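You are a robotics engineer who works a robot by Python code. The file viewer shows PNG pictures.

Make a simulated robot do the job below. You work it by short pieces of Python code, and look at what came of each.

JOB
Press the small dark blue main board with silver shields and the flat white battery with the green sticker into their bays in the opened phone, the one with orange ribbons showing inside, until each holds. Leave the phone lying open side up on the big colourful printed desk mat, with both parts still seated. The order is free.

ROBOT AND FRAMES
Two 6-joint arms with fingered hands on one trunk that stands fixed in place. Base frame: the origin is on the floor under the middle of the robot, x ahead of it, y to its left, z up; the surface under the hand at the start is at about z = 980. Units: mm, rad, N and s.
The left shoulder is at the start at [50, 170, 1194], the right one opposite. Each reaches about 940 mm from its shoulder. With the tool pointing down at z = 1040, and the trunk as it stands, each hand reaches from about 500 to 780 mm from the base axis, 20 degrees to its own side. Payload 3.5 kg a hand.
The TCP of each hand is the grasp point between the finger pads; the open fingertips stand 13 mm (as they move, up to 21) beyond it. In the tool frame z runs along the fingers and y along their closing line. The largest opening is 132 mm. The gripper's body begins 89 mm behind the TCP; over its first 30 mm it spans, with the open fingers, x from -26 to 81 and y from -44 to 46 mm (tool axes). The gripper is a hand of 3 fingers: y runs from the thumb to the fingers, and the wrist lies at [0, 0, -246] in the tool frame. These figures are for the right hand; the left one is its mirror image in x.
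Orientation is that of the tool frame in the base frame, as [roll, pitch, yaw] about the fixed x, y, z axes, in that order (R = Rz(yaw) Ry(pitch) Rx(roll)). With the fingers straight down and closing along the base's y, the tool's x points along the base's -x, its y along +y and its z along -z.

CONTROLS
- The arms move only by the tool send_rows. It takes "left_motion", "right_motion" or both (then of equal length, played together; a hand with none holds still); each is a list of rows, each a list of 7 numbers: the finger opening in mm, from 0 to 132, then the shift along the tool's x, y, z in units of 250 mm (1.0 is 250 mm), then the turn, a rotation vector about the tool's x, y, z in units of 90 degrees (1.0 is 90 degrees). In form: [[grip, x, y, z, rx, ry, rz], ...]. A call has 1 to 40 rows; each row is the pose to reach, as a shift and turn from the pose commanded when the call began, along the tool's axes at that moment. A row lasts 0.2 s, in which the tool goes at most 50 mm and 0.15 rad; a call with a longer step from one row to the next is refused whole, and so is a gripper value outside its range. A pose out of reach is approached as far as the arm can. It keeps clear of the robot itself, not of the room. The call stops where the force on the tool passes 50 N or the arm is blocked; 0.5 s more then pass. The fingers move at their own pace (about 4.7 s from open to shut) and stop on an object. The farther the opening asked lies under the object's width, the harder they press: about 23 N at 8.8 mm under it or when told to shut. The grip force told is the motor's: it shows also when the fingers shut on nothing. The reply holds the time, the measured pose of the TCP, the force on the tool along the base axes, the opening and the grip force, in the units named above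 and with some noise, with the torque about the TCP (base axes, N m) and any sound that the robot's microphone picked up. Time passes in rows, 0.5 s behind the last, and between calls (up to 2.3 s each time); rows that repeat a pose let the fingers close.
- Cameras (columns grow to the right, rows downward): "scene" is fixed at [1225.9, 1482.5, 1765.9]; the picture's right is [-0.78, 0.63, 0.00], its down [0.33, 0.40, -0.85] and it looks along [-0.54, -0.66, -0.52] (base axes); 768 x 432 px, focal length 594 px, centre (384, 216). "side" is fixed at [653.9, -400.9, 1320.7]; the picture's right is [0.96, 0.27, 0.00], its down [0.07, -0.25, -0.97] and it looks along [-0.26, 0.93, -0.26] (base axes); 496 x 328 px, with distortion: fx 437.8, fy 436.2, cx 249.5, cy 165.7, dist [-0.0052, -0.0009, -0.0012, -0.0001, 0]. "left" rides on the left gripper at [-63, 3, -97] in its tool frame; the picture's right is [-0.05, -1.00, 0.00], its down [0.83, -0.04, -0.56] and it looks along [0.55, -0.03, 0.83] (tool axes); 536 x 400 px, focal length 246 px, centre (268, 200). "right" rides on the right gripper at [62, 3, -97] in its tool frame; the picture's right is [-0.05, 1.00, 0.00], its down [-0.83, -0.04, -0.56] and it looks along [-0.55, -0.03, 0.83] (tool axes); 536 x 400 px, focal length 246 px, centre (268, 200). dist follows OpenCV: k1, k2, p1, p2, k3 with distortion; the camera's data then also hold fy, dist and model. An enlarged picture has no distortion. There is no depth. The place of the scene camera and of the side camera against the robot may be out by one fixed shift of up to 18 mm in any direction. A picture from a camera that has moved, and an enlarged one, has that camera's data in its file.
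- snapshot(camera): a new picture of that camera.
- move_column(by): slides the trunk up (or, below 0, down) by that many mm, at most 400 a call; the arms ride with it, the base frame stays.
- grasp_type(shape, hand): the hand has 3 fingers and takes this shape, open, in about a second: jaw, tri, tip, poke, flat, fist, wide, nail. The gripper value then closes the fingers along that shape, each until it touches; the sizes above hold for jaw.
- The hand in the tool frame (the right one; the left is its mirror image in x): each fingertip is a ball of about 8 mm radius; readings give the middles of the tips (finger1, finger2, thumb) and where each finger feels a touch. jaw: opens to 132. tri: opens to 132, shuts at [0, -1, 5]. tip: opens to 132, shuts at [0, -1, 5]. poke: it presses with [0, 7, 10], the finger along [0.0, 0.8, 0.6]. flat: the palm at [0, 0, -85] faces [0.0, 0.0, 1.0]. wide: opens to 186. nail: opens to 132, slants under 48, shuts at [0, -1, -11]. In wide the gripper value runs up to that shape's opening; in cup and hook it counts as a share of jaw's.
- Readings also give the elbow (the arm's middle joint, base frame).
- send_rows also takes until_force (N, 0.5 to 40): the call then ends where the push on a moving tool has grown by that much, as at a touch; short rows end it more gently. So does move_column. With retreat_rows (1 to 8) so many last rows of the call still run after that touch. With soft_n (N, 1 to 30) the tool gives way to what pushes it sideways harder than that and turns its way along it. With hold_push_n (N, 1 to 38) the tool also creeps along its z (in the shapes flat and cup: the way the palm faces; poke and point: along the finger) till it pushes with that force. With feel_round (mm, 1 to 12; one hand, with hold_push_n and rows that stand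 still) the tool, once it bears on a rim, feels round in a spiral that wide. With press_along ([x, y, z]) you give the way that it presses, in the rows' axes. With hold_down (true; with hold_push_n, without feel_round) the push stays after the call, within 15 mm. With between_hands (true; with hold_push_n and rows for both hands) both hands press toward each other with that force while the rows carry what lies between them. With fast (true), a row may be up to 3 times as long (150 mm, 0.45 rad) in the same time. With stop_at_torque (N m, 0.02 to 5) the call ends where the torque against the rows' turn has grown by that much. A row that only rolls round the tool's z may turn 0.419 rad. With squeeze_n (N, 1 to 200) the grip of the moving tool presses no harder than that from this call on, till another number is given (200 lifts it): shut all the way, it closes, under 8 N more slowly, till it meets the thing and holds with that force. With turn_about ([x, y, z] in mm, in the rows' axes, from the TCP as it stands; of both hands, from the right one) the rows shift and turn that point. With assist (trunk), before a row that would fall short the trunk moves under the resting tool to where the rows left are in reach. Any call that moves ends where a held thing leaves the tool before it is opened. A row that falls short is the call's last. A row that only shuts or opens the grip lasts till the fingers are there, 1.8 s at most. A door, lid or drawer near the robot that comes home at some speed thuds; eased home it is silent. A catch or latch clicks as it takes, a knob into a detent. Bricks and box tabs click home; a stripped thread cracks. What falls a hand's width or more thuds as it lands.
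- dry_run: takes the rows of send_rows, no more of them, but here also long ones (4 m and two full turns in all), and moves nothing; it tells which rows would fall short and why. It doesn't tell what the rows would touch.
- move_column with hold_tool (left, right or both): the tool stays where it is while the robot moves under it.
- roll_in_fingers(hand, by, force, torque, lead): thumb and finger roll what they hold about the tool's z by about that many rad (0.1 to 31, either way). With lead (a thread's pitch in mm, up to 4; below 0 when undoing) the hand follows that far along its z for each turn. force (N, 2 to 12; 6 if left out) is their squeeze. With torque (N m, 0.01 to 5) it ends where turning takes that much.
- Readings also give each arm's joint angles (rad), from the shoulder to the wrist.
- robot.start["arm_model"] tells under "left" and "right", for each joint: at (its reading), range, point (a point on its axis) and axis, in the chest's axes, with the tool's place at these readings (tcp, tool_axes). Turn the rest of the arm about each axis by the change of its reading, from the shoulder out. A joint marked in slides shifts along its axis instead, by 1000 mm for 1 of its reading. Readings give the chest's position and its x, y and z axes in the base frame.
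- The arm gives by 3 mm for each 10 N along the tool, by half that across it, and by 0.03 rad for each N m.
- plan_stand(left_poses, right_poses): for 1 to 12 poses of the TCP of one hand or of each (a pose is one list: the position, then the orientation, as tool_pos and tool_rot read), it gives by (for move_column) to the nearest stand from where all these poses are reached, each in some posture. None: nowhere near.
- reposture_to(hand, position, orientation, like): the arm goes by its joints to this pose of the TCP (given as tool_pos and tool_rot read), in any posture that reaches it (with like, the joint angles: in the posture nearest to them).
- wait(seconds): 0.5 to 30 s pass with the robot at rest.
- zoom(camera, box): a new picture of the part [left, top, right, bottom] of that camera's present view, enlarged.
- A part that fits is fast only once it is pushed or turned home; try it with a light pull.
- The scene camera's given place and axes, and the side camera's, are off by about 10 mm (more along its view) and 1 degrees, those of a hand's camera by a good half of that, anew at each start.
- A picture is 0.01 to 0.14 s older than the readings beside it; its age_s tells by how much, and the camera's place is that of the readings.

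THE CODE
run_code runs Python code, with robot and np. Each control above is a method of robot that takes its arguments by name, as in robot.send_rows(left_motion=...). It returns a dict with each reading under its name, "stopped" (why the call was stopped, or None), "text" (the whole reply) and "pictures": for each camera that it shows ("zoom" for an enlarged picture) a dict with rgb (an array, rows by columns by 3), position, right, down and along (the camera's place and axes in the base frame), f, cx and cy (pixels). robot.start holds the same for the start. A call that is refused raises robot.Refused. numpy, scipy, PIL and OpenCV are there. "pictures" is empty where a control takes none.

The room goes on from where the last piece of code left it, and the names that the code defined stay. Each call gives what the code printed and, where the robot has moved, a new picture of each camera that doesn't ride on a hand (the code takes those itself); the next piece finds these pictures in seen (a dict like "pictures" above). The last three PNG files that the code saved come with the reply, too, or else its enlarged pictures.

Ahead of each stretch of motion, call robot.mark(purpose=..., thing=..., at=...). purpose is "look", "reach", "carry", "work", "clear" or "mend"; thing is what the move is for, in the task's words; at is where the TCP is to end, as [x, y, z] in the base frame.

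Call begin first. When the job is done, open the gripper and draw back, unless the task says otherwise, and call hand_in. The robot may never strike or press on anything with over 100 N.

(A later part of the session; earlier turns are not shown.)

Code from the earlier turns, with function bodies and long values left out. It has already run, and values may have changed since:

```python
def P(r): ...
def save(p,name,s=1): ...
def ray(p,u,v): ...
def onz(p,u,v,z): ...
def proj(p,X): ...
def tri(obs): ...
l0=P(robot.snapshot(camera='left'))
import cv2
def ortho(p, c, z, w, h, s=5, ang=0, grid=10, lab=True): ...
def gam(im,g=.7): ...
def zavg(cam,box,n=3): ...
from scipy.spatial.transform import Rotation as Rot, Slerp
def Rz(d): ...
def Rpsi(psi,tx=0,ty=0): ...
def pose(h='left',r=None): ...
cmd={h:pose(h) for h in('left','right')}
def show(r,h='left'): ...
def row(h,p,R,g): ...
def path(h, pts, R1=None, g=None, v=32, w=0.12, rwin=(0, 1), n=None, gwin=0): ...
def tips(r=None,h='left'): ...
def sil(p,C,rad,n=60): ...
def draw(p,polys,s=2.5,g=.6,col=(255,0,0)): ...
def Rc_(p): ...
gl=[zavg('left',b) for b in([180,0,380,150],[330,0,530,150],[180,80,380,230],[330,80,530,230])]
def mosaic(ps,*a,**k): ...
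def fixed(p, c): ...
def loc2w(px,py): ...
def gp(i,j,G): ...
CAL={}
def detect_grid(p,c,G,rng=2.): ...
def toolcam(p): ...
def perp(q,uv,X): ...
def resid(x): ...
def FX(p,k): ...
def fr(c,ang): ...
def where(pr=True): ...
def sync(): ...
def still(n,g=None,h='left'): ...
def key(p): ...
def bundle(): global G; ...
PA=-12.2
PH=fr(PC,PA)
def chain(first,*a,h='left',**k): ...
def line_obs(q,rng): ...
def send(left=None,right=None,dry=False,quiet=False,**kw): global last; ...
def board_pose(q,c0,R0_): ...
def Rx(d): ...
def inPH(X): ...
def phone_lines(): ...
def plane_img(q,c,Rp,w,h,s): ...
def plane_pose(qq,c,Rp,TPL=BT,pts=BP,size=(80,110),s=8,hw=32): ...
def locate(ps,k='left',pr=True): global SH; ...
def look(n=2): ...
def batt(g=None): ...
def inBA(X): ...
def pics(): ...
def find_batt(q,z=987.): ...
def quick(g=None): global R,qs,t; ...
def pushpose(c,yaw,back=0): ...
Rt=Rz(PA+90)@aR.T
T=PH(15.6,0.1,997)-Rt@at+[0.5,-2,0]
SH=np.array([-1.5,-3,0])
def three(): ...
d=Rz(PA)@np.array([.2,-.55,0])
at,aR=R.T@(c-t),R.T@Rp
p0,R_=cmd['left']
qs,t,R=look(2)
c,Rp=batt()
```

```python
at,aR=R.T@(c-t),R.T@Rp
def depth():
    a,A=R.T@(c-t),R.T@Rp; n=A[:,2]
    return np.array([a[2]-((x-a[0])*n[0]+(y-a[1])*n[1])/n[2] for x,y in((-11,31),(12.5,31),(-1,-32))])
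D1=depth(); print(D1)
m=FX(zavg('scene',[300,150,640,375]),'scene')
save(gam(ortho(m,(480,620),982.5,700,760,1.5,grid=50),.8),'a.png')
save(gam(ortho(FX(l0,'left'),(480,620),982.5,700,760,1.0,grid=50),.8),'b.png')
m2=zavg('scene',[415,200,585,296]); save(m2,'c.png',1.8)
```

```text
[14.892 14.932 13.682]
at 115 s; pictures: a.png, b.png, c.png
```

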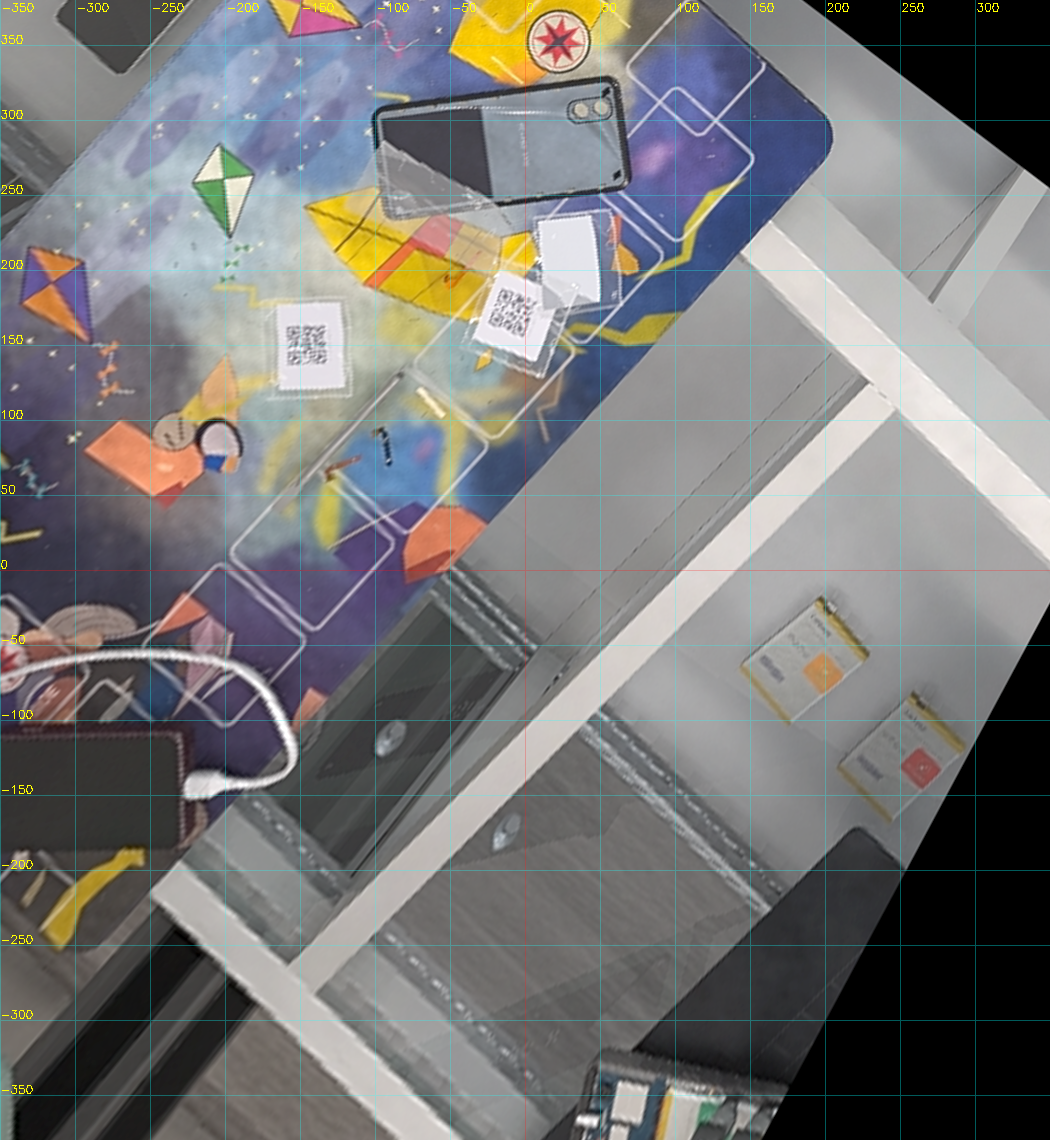

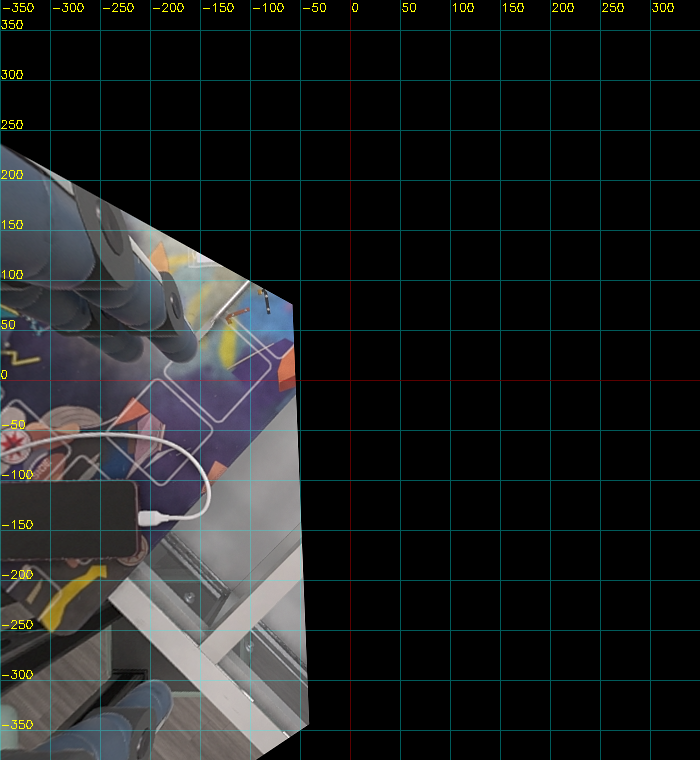

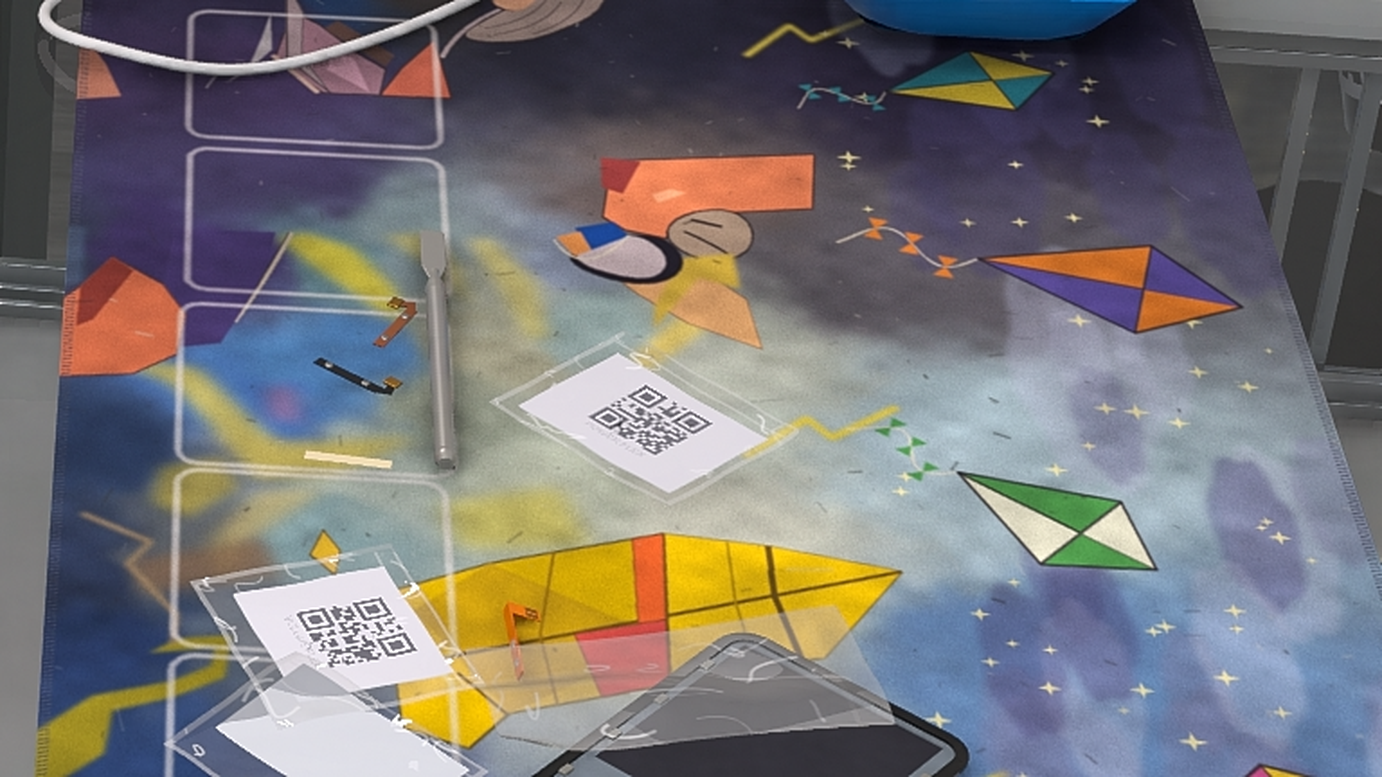

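```python
# template of the speaker plate from an early left-camera picture
q0=locate(gl,pr=False) if False else None
keep=SH.copy(); SH=np.zeros(3); g0,_,_=locate(gl); SH=keep
SP0=(PH(72,0,989.4),Rz(PA)); ST=plane_img(g0[1],*SP0,40,90,8)
SPP=[(3.3,33.5),(-8,33.4),(-9,6.5),(1.3,7.3),(6.8,6.8),(7.5,-7.7),(-4.6,-11.2),(4.3,-14),(-4.8,-1.5),(2.8,-1)]
def phone_state(guess=None,bguess=None):
    global qs,t,R,c,Rp
    ps=[zavg('left',b,2) for b in([130,50,410,259],[130,0,410,130],[0,0,280,209],[256,0,536,209],[130,180,420,396],[200,215,340,319])]
    qs,t,R=locate(ps); c,Rp=batt()
    g=(c+Rp@[0,-56.3,-.6],Rp@Rz(-90))
    s,Rs=plane_pose([qs[1]],*g,TPL=ST,pts=SPP,size=(40,90),hw=20)
    print('speaker in battery frame',Rp.T@(s-c),np.degrees(Rot.from_matrix(Rp.T@Rs@Rz(90)).as_rotvec()))
    b,Rb=board_pose(qs[5],c+Rp@[1,68,-3.5],Rp)
    print('board in battery frame',Rp.T@(b-c),np.degrees(Rot.from_matrix(Rp.T@Rb).as_rotvec()))
    save(gam(qs[5]['rgb']),'a.png',2)
phone_state()
print('expected at rest: speaker',[0.3,-56.3,-.6],'board',[1.2,67.9,-3.47])
```

```text
lines 115 med 0.005 shift [-0.    -0.508 -0.127] sd [0.126 0.129 0.059 0.05  0.042 0.022]
lines 127 med 0.009 shift [ 0.042 -2.19   0.009] sd [0.048 0.039 0.022 0.017 0.015 0.008]
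patches 19 rms 0.08
battery [619.534 250.62  993.409] in tool [12.688 -0.301 14.321] [-0.955  0.801 89.702] in phone [ 15.752  -0.769 993.409] [0.19  0.295 0.191]
patches 10 rms 0.08
speaker in battery frame [ -0.444 -55.441  -0.633] [ 0.061  0.06  -0.236]
dots 21 rms px 0.19
board in battery frame [ 0.884 68.161 -3.198] [-0.171 -0.013  0.01 ]
expected at rest: speaker [0.3, -56.3, -0.6] board [1.2, 67.9, -3.47]
at 115 s; pictures: a.png
```

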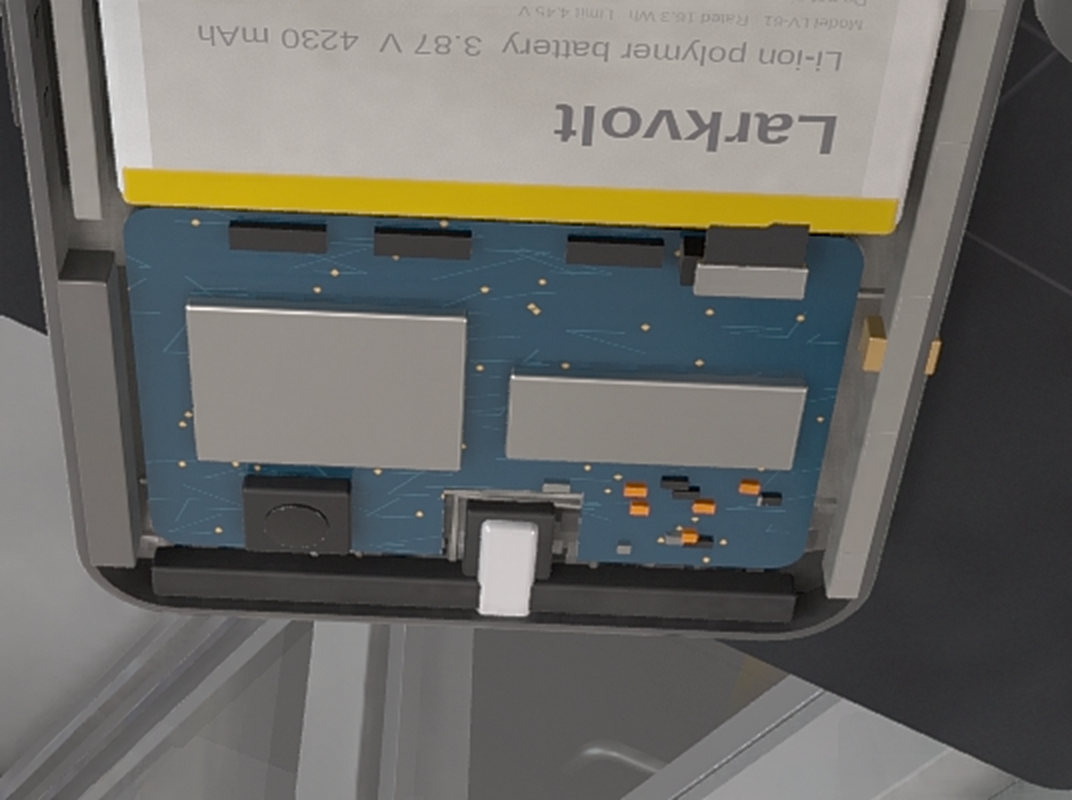

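```python
m3=FX(zavg('scene',[410,160,620,300]),'scene')
def foot(cx,cy,a): return np.array([[cx,cy,0]])+np.array([(-84,-39,0),(84,-39,0),(84,39,0),(-84,39,0),(-84,-39,0)])@Rz(a).T
im=gam(ortho(m3,(220,660),982.5,440,400,2.5,grid=50),.8)
F=foot(226,660,-25); cv2.polylines(im,[np.c_[550+(F[:,0]-220)*2.5,500-(F[:,1]-660)*2.5].astype(np.int32)],False,(255,0,0),2)
save(im,'a.png')
pc=c+Rp@[0,16.6,0]; pt=R.T@(pc-t)   # phone centre (battery-top level) in the tool
cmd['left']=(t,R)
Rt=Rz(-25+90)@aR.T; T=np.array([226,660,996.])-Rt@pt; print(T)
ps=path('left',[t+[-5,5,26],t+(T-t)*.4+[0,0,24],t+(T-t)*.8+[0,0,24],T+[0,0,36],T],Rt,v=38)
print(np.array([q[0] for q in ps]).round(0).T); send(ps,dry=True)
```

```text
[ 252.603  647.692 1010.303]
[[ 631.  626.  617.  604.  587.  566.  541.  516.  491.  466.  441.  415.  390.  365.  340.  315.  294.  277.  264.  256.  253.  253.]
 [ 249.  254.  264.  278.  296.  318.  344.  370.  397.  423.  450.  476.  503.  529.  556.  582.  604.  622.  635.  644.  647.  648.]
 [1010. 1014. 1018. 1021. 1024. 1027. 1029. 1030. 1031. 1032. 1033. 1034. 1034. 1035. 1035. 1034. 1033. 1030. 1026. 1020. 1013. 1010.]]
22 every row is in reach
left fingertips at the last pose, as now bent (base frame): [[277.0, 674.0, 1003.0], [255.0, 684.0, 1003.0], [241.0, 624.0, 1004.0]]
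at 115 s; pictures: scene, side, a.png
```

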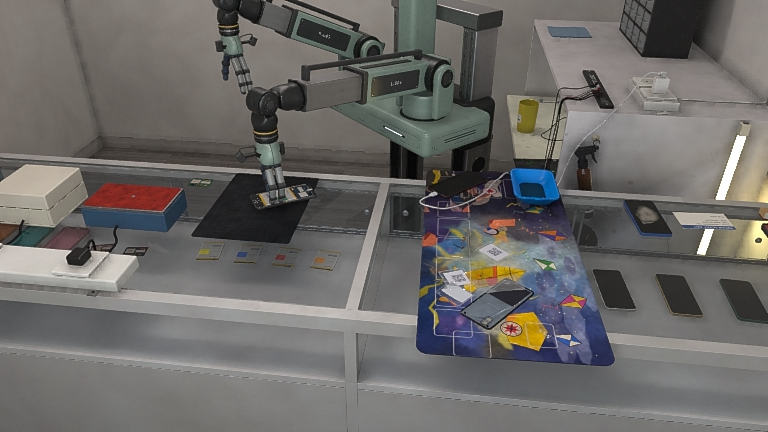

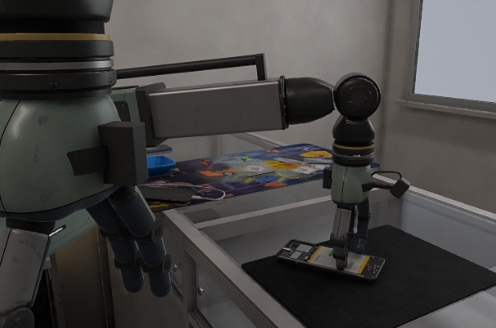

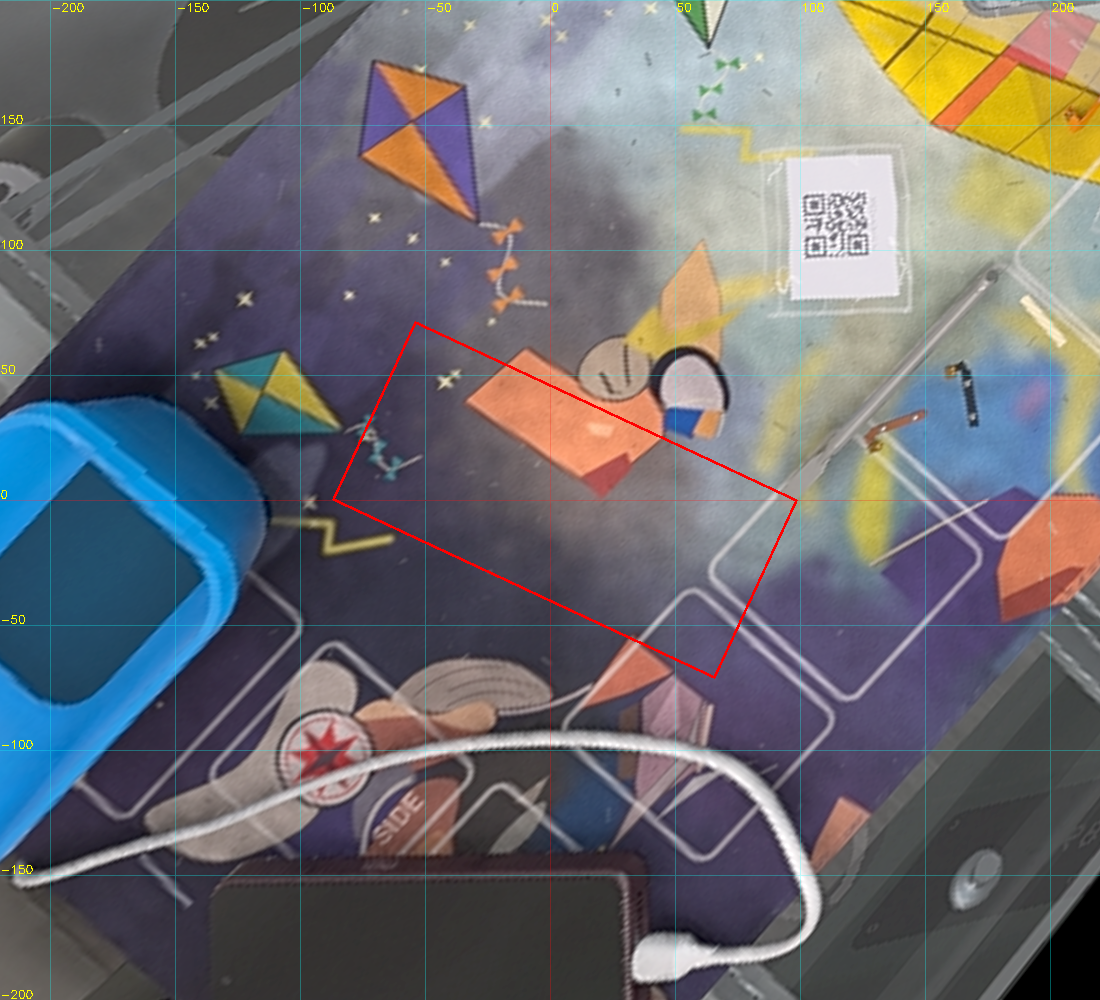

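```python
print(cmd['left'], pt, at, aR)
s=robot.zoom(camera='scene',box=[380,130,680,320])
save(s['pictures']['zoom']['rgb'],'a.png',1)
s2=robot.snapshot(camera='left')
save(s2['pictures']['left']['rgb'],'b.png',1)
```

```text
(array([ 632.047,  248.122, 1007.669]), array([[-0.979,  0.203, -0.002],
       [ 0.203,  0.979,  0.015],
       [ 0.005,  0.014, -1.   ]])) [29.288 -0.216 14.35 ] [12.689 -0.302 14.323] [[-0.005  1.     0.002]
 [ 1.     0.005  0.019]
 [ 0.019  0.002 -1.   ]]
at 115 s; pictures: a.png, b.png
```

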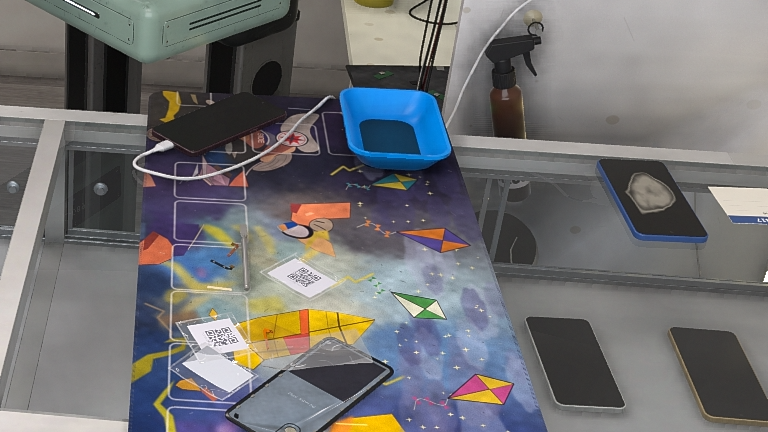

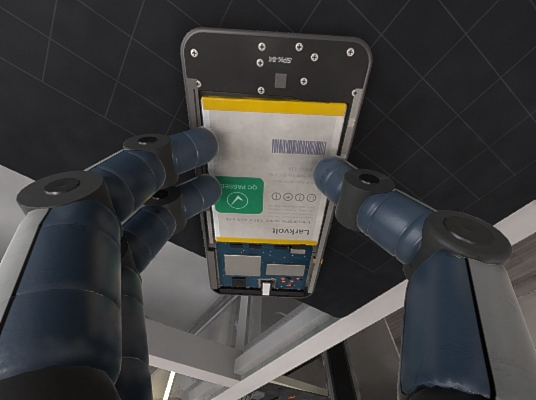

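```python
sc=FX(zavg('scene',[150,60,680,358],2),'scene') if 'scene' in CAL else zavg('scene',[150,60,680,358],2)
sz=FX(zavg('scene',[400,150,620,290],3),'scene') if 'scene' in CAL else zavg('scene',[400,150,620,290],3)
t,R=cmd['left']
ang=-30; C=np.array([215,692,996.])
Rt=Rz(ang+90)@aR.T; T=C-Rt@pt
ps=path('left',[t+[-5,5,30],t+(T-t)*.4+[0,0,30],t+(T-t)*.8+[0,0,30],T+[0,0,36],T],Rt,v=38)
print(T,len(ps))
for p,Rr,g in ps: print(np.round(p+Rr@pt,1), round((p+Rr@pt)[2]-7.35-982.5,1))
im=np.ascontiguousarray(sc['rgb']).copy()
for p,Rr,g in ps[::3]+ps[-1:]:
    c=p+Rr@pt; a=np.degrees(np.arctan2(-Rr[1,0],-Rr[0,0]))
    F=foot(c[0],c[1],a)+[0,0,982.5]
    uv=np.array([proj(sc,x) for x in F])
    cv2.polylines(im,[uv.astype(np.int32)],False,(0,255,0),1)
save(im,'a.png',1.5)
o=ortho(sz,(250,660),982.5,440,440,2,0,50)
F=foot(C[0],C[1],ang); uv=np.c_[(F[:,0]-250)*2+440,440-(F[:,1]-660)*2]
cv2.polylines(o,[uv.astype(np.int32)],False,(0,255,0),1)
save(o,'b.png',1)
send(ps,dry=True)
```

```text
[ 240.429  677.42  1010.303] 23
[602.5 255.  995.9] 6.0
[ 598.2  259.8 1000.6] 10.7
[ 589.7  269.3 1005. ] 15.2
[ 577.4  283.1 1008.9] 19.1
[ 561.4  301.1 1012.3] 22.5
[ 541.7  323.2 1015.2] 25.4
[ 518.5  349.4 1017.7] 27.8
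[ 493.8  377.2 1019.6] 29.8
[ 469.1  405.1 1021.1] 31.3
[ 444.4  432.9 1022.2] 32.4
[ 419.7  460.8 1023.1] 33.3
[ 395.   488.6 1023.7] 33.9
[ 370.3  516.5 1024.1] 34.3
[ 345.6  544.3 1024.3] 34.4
[ 321.   572.2 1024.1] 34.2
[ 296.3  600.  1023.4] 33.5
[ 273.1  626.2 1022. ] 32.2
[ 253.5  648.3 1019.8] 30.0
[ 237.6  666.3 1016.6] 26.8
[ 225.5  679.9 1012. ] 22.1
[ 217.8  688.7 1005.5] 15.6
[215.2 691.8 998.7] 8.8
[215. 692. 996.] 6.2
23 every row is in reach
left fingertips at the last pose, as now bent (base frame): [[266.0, 702.0, 1003.0], [245.0, 713.0, 1003.0], [226.0, 655.0, 1004.0]]
at 115 s; pictures: scene, side, a.png, b.png
```

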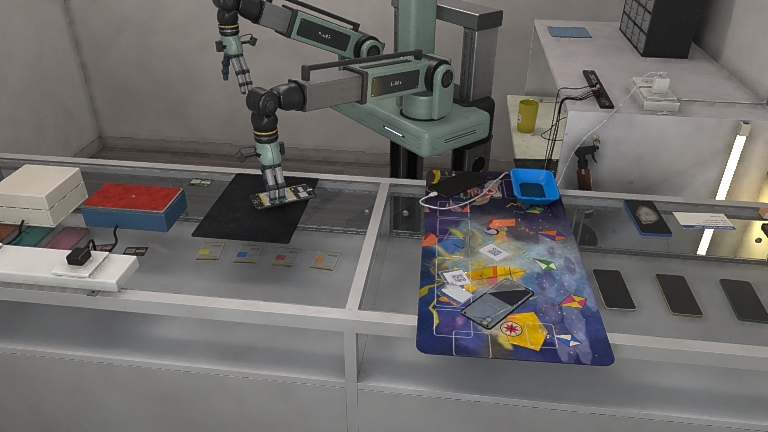

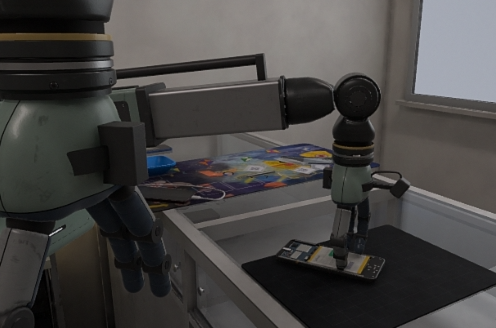

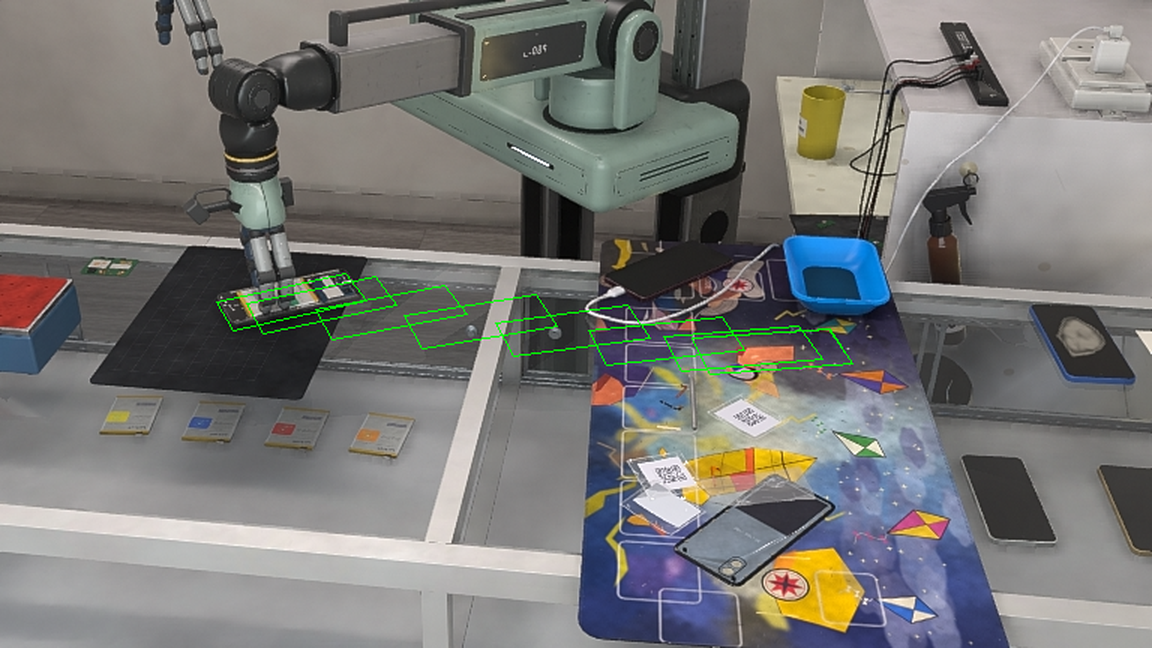

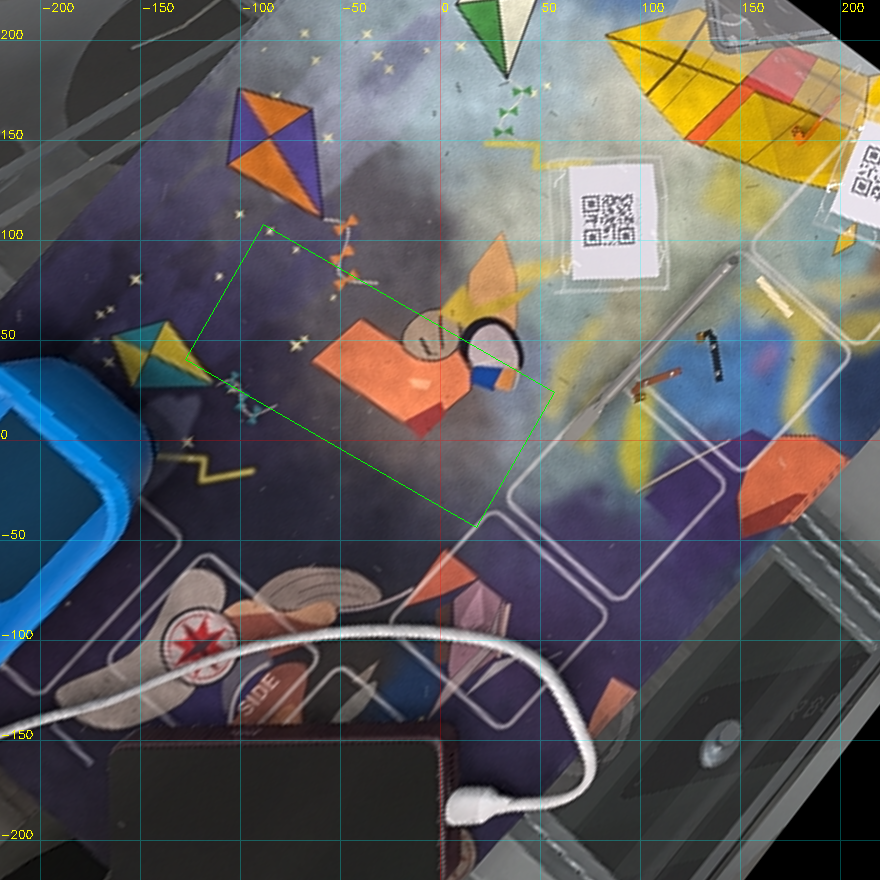

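```python
sd=FX(zavg('side',[130,140,300,230],3),'side')
save(gam(sd['rgb']),'a.png',1.5)
sd2=FX(zavg('side',[260,210,400,300],3),'side')
save(gam(sd2['rgb']),'b.png',1.5)
o=ortho(sd,(250,660),982.5,440,440,2,0,50)
save(gam(o),'c.png',1)
```

```text
at 115 s; pictures: a.png, b.png, c.png
```

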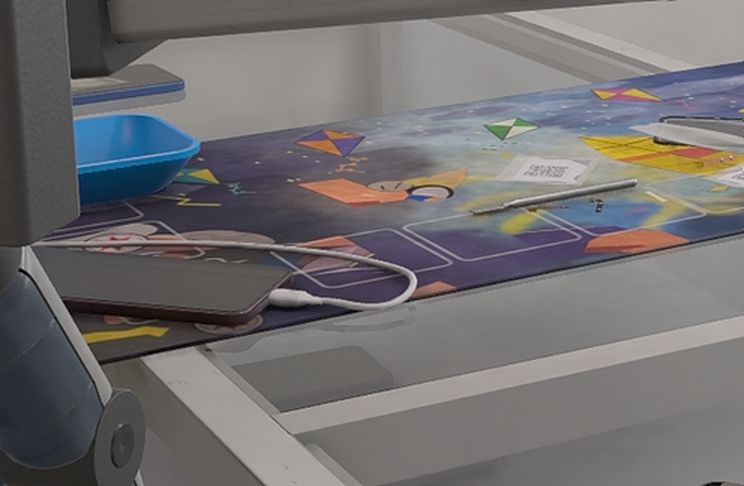

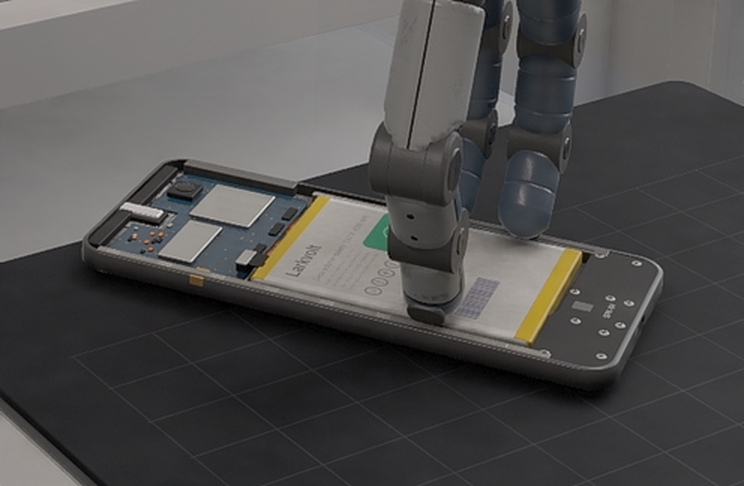

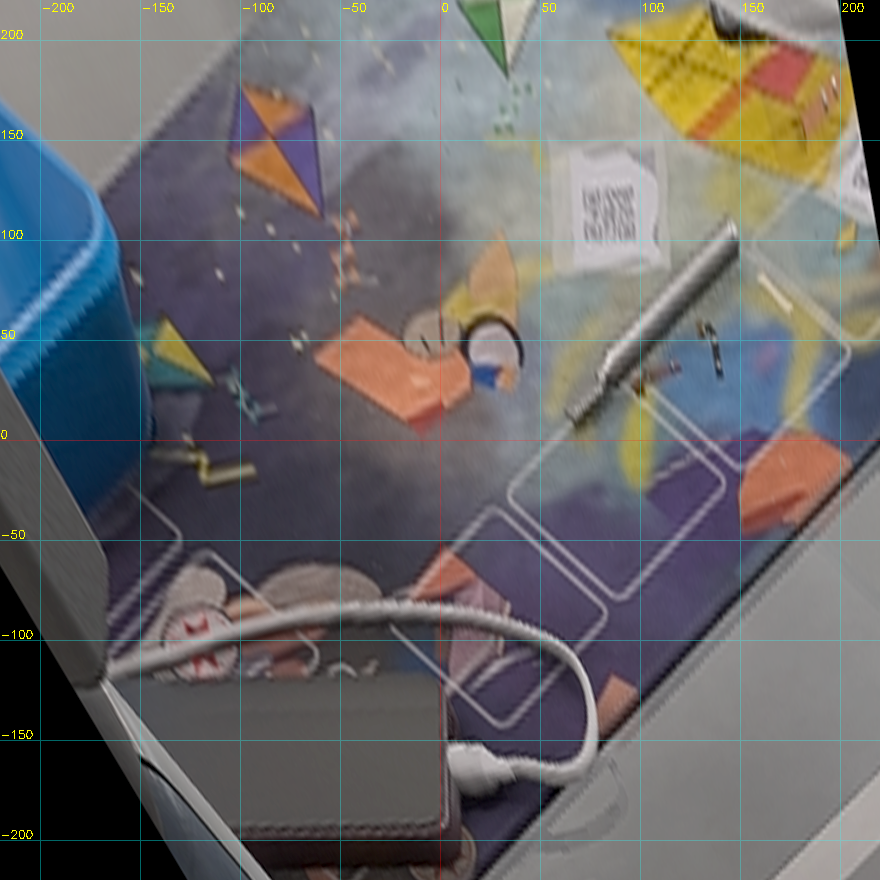

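```python
t,R=cmd['left']
ang=-33; C=np.array([214,696,997.])
Rt=Rz(ang+90)@aR.T; T=C-Rt@pt
before=zavg('left',[130,0,410,320],3)
robot.mark(purpose='carry',thing='phone',at=[float(T[0]),float(T[1]),1004.3])
ps=path('left',[t+[-5,5,30],t+(T-t)*.4+[0,0,28],t+(T-t)*.8+[0,0,28],T+[0,0,34],T],Rt,v=36)
r=send(ps)
print(r['text'])
after=zavg('left',[130,0,410,320],3)
save(np.hstack([before['rgb'],after['rgb']]),'a.png',1)
save(zavg('scene',[420,150,600,270],3)['rgb'],'b.png',1.3)
save(gam(zavg('side',[130,130,300,230],3)['rgb']),'c.png',1.3)
```

```text
stopped: None t 120.2
{'tool_pos': [238.7, 683.8, 1009.9], 'tool_rot': [3.125, 0.002, 2.576], 'contact_force': [0.3, -0.2, -1.2], 'ft_torque': [-0.01, -0.01, -0.01], 'grip_width': 42.9, 'grip_force': 22.5, 'shape': 'jaw', 'fingertips': [[-12.3, 31.6, 5.8], [11.9, 30.9, 5.9], [0.4, -29.2, 3.6]], 'touch': [[-9.8, 31.1, 14.4], [13.0, 31.5, 14.3], [-2.2, -31.4, 13.2]], 'joint angles': [1.22, 1.686, 0.0, 0.126, 0.005, -1.67, -0.213], "joints allow a turn about the tool's z of": [2.793, -3.142]}
{'trunk travel left (down, up)': [-679.0, 31.0], 'chest position': [-0.1, 1.0, 1194.4]}
cmd [ 238.631  680.11  1011.303]
time_s: 120.2
left_tool_pos: [238.7, 683.8, 1009.9]
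left_tool_rot: [3.125, 0.002, 2.576]
left_contact_force: [0.3, -0.2, -1.2]
left_ft_torque: [-0.01, -0.01, -0.01]
left_grip_width: 42.9
left_grip_force: 22.5
left_shape: jaw
left_fingertips: [[-12.3, 31.6, 5.8], [11.9, 30.9, 5.9], [0.4, -29.2, 3.6]]
left_touch: [[-9.8, 31.1, 14.4], [13.0, 31.5, 14.3], [-2.2, -31.4, 13.2]]
left_joint angles: [1.22, 1.686, 0.0, 0.126, 0.005, -1.67, -0.213]
left_elbow: [200.5, 584.5, 1245.8]
right_tool_pos: [499.6, -199.4, 1151.5]
right_tool_rot: [-3.139, -0.001, -3.141]
right_contact_force: [0.5, 0.8, -0.6]
right_ft_torque: [-0.03, -0.03, 0.01]
right_grip_width: 131.6
right_grip_force: 0.1
right_shape: jaw
right_fingertips: [[11.7, 73.2, 4.8], [-11.9, 73.2, 5.1], [0.4, -74.8, 3.7]]
right_joint angles: [0.066, 1.995, 0.0, 0.075, -0.002, -1.995, -1.637]
right_elbow: [410.3, -194.7, 1356.3]
left joints allow a turn about the tool's z of: [2.793, -3.142]
trunk travel left (down, up): [-679.0, 31.0]
chest position: [-0.1, 1.0, 1194.4]
chest axes: [[1.0, 0.0, 0.0002], [0.0, 1.0, -0.0007], [-0.0002, 0.0007, 1.0]]
at 120 s; pictures: scene, side, a.png, b.png, c.png
```

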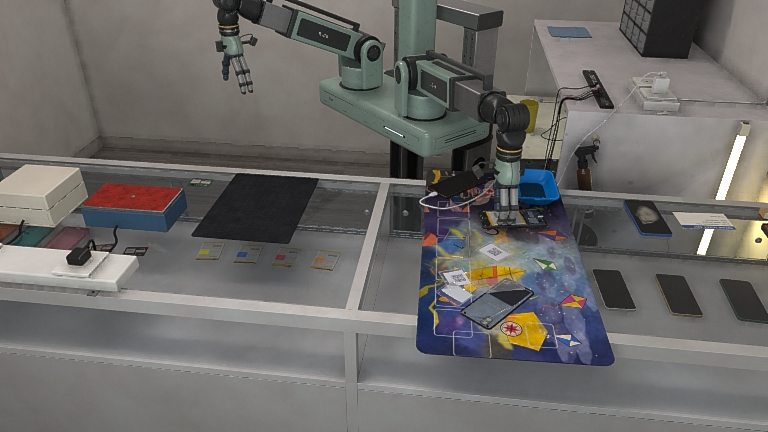

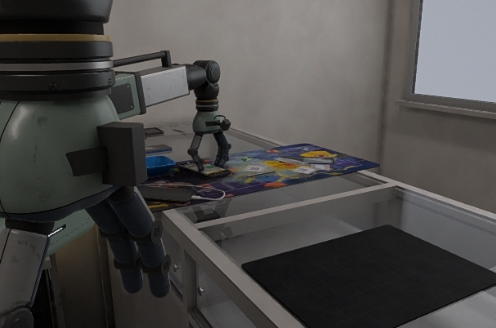

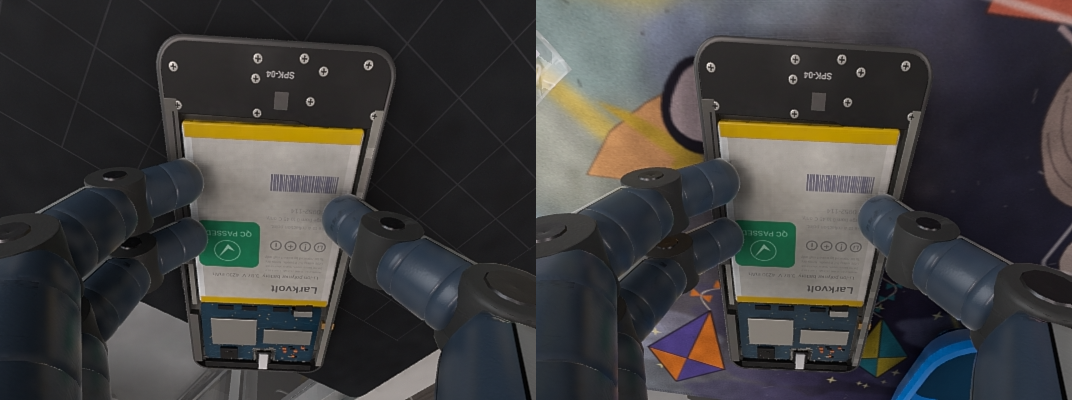

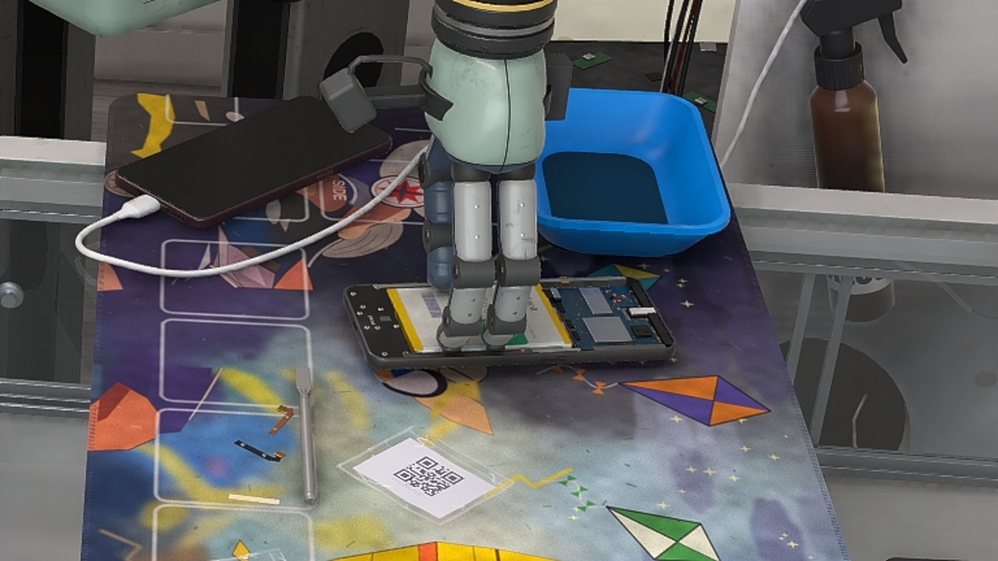

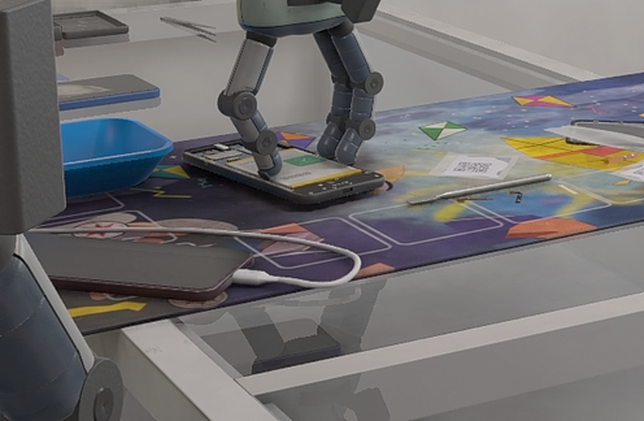

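```python
t,R=cmd['left']
robot.mark(purpose='carry',thing='phone',at=[238.7,683.0,1003.5])
ps=[(t-[0,0,d],R,12) for d in (2,4,5.3,6.3,7.1,7.9,8.7,9.5)]
r=send(ps,until_force=2.5)
print([l for l in r['text'].split('\n') if 'sound' in l or 'heard' in l or 'stop' in l])
after=zavg('left',[130,0,410,320],3)
save(after['rgb'],'a.png',1.5)
save(zavg('scene',[470,190,560,245],3)['rgb'],'b.png',1.3)
```

```text
stopped: stopped in row 5 (left hand): the force on the tool changed by as much as was asked; the commanded pose now lies on the row's line, as far along as the tool got t 121.7
{'tool_pos': [238.8, 684.6, 1004.0], 'tool_rot': [3.125, 0.002, 2.576], 'contact_force': [0.1, 0.0, -1.0], 'ft_torque': [-0.04, -0.07, 0.03], 'grip_width': 42.9, 'grip_force': 23.2, 'shape': 'jaw', 'fingertips': [[-12.3, 31.6, 5.8], [11.9, 30.9, 5.9], [0.4, -29.2, 3.6]], 'touch': [[-10.3, 31.1, 15.1], [12.9, 30.8, 13.1], [-2.6, -32.4, 13.5]], 'joint angles': [1.22, 1.677, 0.0, 0.126, 0.003, -1.66, -0.215], "joints allow a turn about the tool's z of": [2.793, -3.142]}
{'trunk travel left (down, up)': [-679.0, 31.0], 'chest position': [-0.2, 1.0, 1194.3], 'stopped in row 5 (left hand)': "the force on the tool changed by as much as was asked; the commanded pose now lies on the row's line, as far along as the tool got"}
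cmd [ 238.8  684.6 1004. ]
["stopped in row 5 (left hand): the force on the tool changed by as much as was asked; the commanded pose now lies on the row's line, as far along as the tool got"]
at 122 s; pictures: scene, side, a.png, b.png
```

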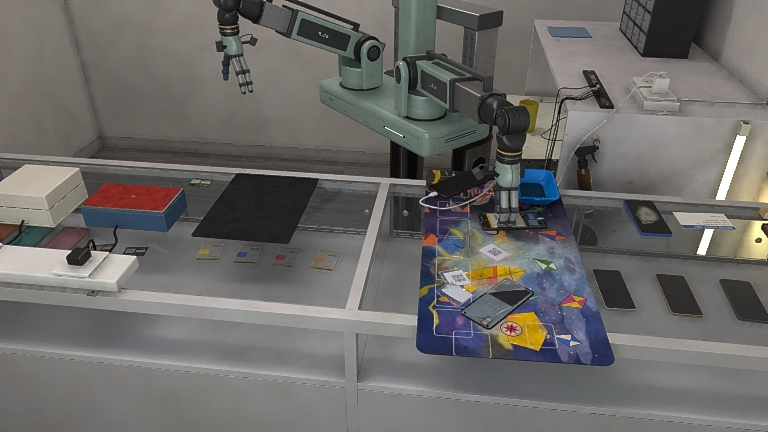

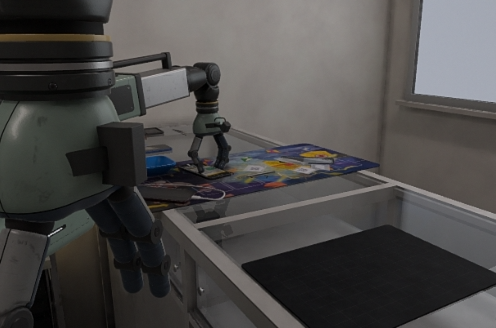

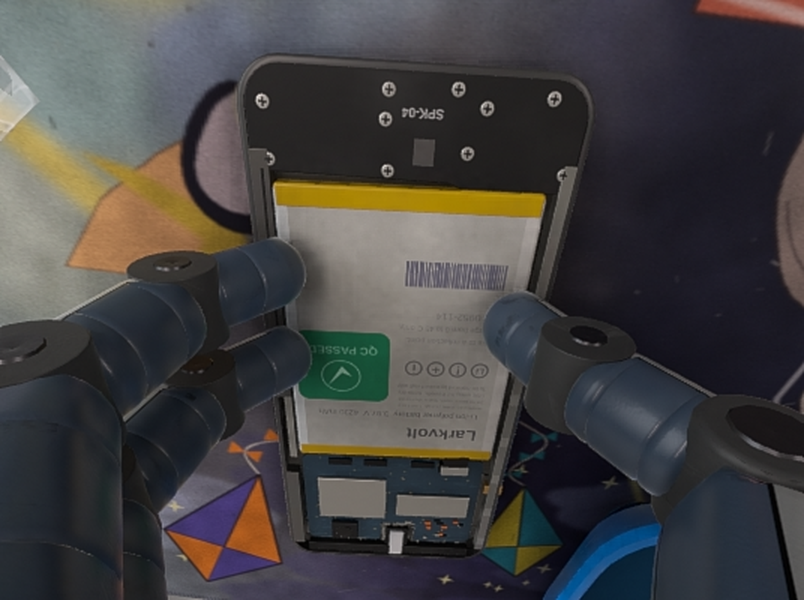

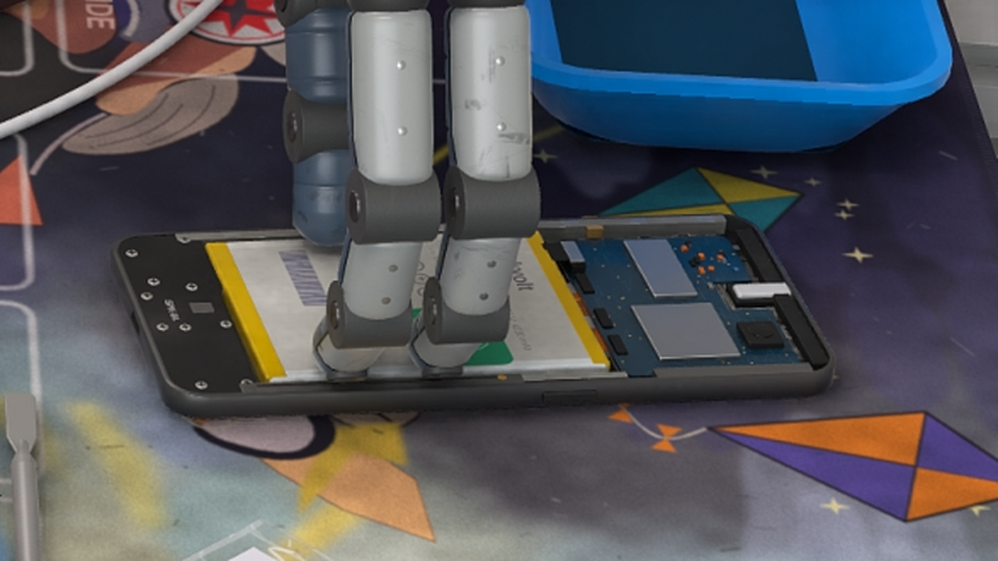

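```python
t,R=cmd['left']
E=t+[5,-25,100]
robot.mark(purpose='clear',thing='phone',at=[float(x) for x in E])
r=send(still(1,56))
tc=r.get('left_touch'); print('touch',tc, r['left_grip_force'])
if r['left_grip_force']<3 and r['left_grip_width']>51:
    ps=path('left',[t+[0,0,40],t+[0,0,75],E],R,g=90,v=20,gwin=.3)
    r=send(ps)
    print(r['text'])
save(zavg('left',[130,0,410,320],3)['rgb'],'a.png',1.5)
save(zavg('scene',[470,190,560,245],3)['rgb'],'b.png',1.3)
save(zavg('scene',[400,150,630,300],3)['rgb'],'c.png',1.3)
```

```text
stopped: None t 122.7
{'tool_pos': [238.0, 683.2, 1005.5], 'tool_rot': [3.123, 0.0, 2.576], 'contact_force': [0.0, 0.0, 0.2], 'mean force': [-0.22, 0.27, -0.18], 'ft_torque': [0.01, -0.01, 0.02], 'grip_width': 56.8, 'grip_force': 0.1, 'shape': 'jaw', 'fingertips': [[-12.1, 35.3, 4.9], [11.9, 36.2, 5.5], [0.2, -37.4, 5.0]], 'joint angles': [1.22, 1.676, 0.0, 0.126, 0.003, -1.66, -0.215], "joints allow a turn about the tool's z of": [2.793, -3.142]}
{'trunk travel left (down, up)': [-679.0, 31.0], 'chest position': [-0.2, 0.9, 1194.4]}
cmd [ 238.8  684.6 1004. ]
touch None 0.1
stopped: None t 124.8
{'tool_pos': [244.5, 658.4, 1103.6], 'tool_rot': [3.123, 0.0, 2.576], 'contact_force': [-0.2, -0.2, -0.1], 'ft_torque': [0.03, -0.02, -0.01], 'grip_width': 89.0, 'grip_force': 0.1, 'shape': 'jaw', 'fingertips': [[-12.3, 52.7, 6.2], [12.0, 53.3, 4.7], [0.2, -52.7, 5.5]], 'joint angles': [1.192, 1.864, 0.0, 0.124, 0.003, -1.847, -0.185], "joints allow a turn about the tool's z of": [2.793, -3.142]}
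{'trunk travel left (down, up)': [-679.0, 31.0], 'chest position': [-0.2, 0.8, 1194.4]}
cmd [ 243.8  659.6 1104. ]
time_s: 124.8
left_tool_pos: [244.5, 658.4, 1103.6]
left_tool_rot: [3.123, 0.0, 2.576]
left_contact_force: [-0.2, -0.2, -0.1]
left_ft_torque: [0.03, -0.02, -0.01]
left_grip_width: 89.0
left_grip_force: 0.1
left_shape: jaw
left_fingertips: [[-12.3, 52.7, 6.2], [12.0, 53.3, 4.7], [0.2, -52.7, 5.5]]
left_joint angles: [1.192, 1.864, 0.0, 0.124, 0.003, -1.847, -0.185]
left_elbow: [207.6, 564.1, 1321.8]
right_tool_pos: [500.2, -200.5, 1151.7]
right_tool_rot: [-3.139, -0.001, -3.141]
right_contact_force: [0.1, -0.8, 0.3]
right_ft_torque: [0.0, -0.02, -0.04]
right_grip_width: 131.6
right_grip_force: 0.1
right_shape: jaw
right_fingertips: [[11.7, 73.2, 4.8], [-11.9, 73.2, 5.1], [0.4, -74.8, 3.7]]
right_joint angles: [0.066, 1.995, 0.0, 0.075, -0.002, -1.995, -1.637]
right_elbow: [410.3, -194.7, 1356.3]
left joints allow a turn about the tool's z of: [2.793, -3.142]
trunk travel left (down, up): [-679.0, 31.0]
chest position: [-0.2, 0.8, 1194.4]
chest axes: [[1.0, 0.0, 0.0002], [0.0, 1.0, -0.0005], [-0.0002, 0.0005, 1.0]]
at 125 s; pictures: scene, side, a.png, b.png, c.png
```

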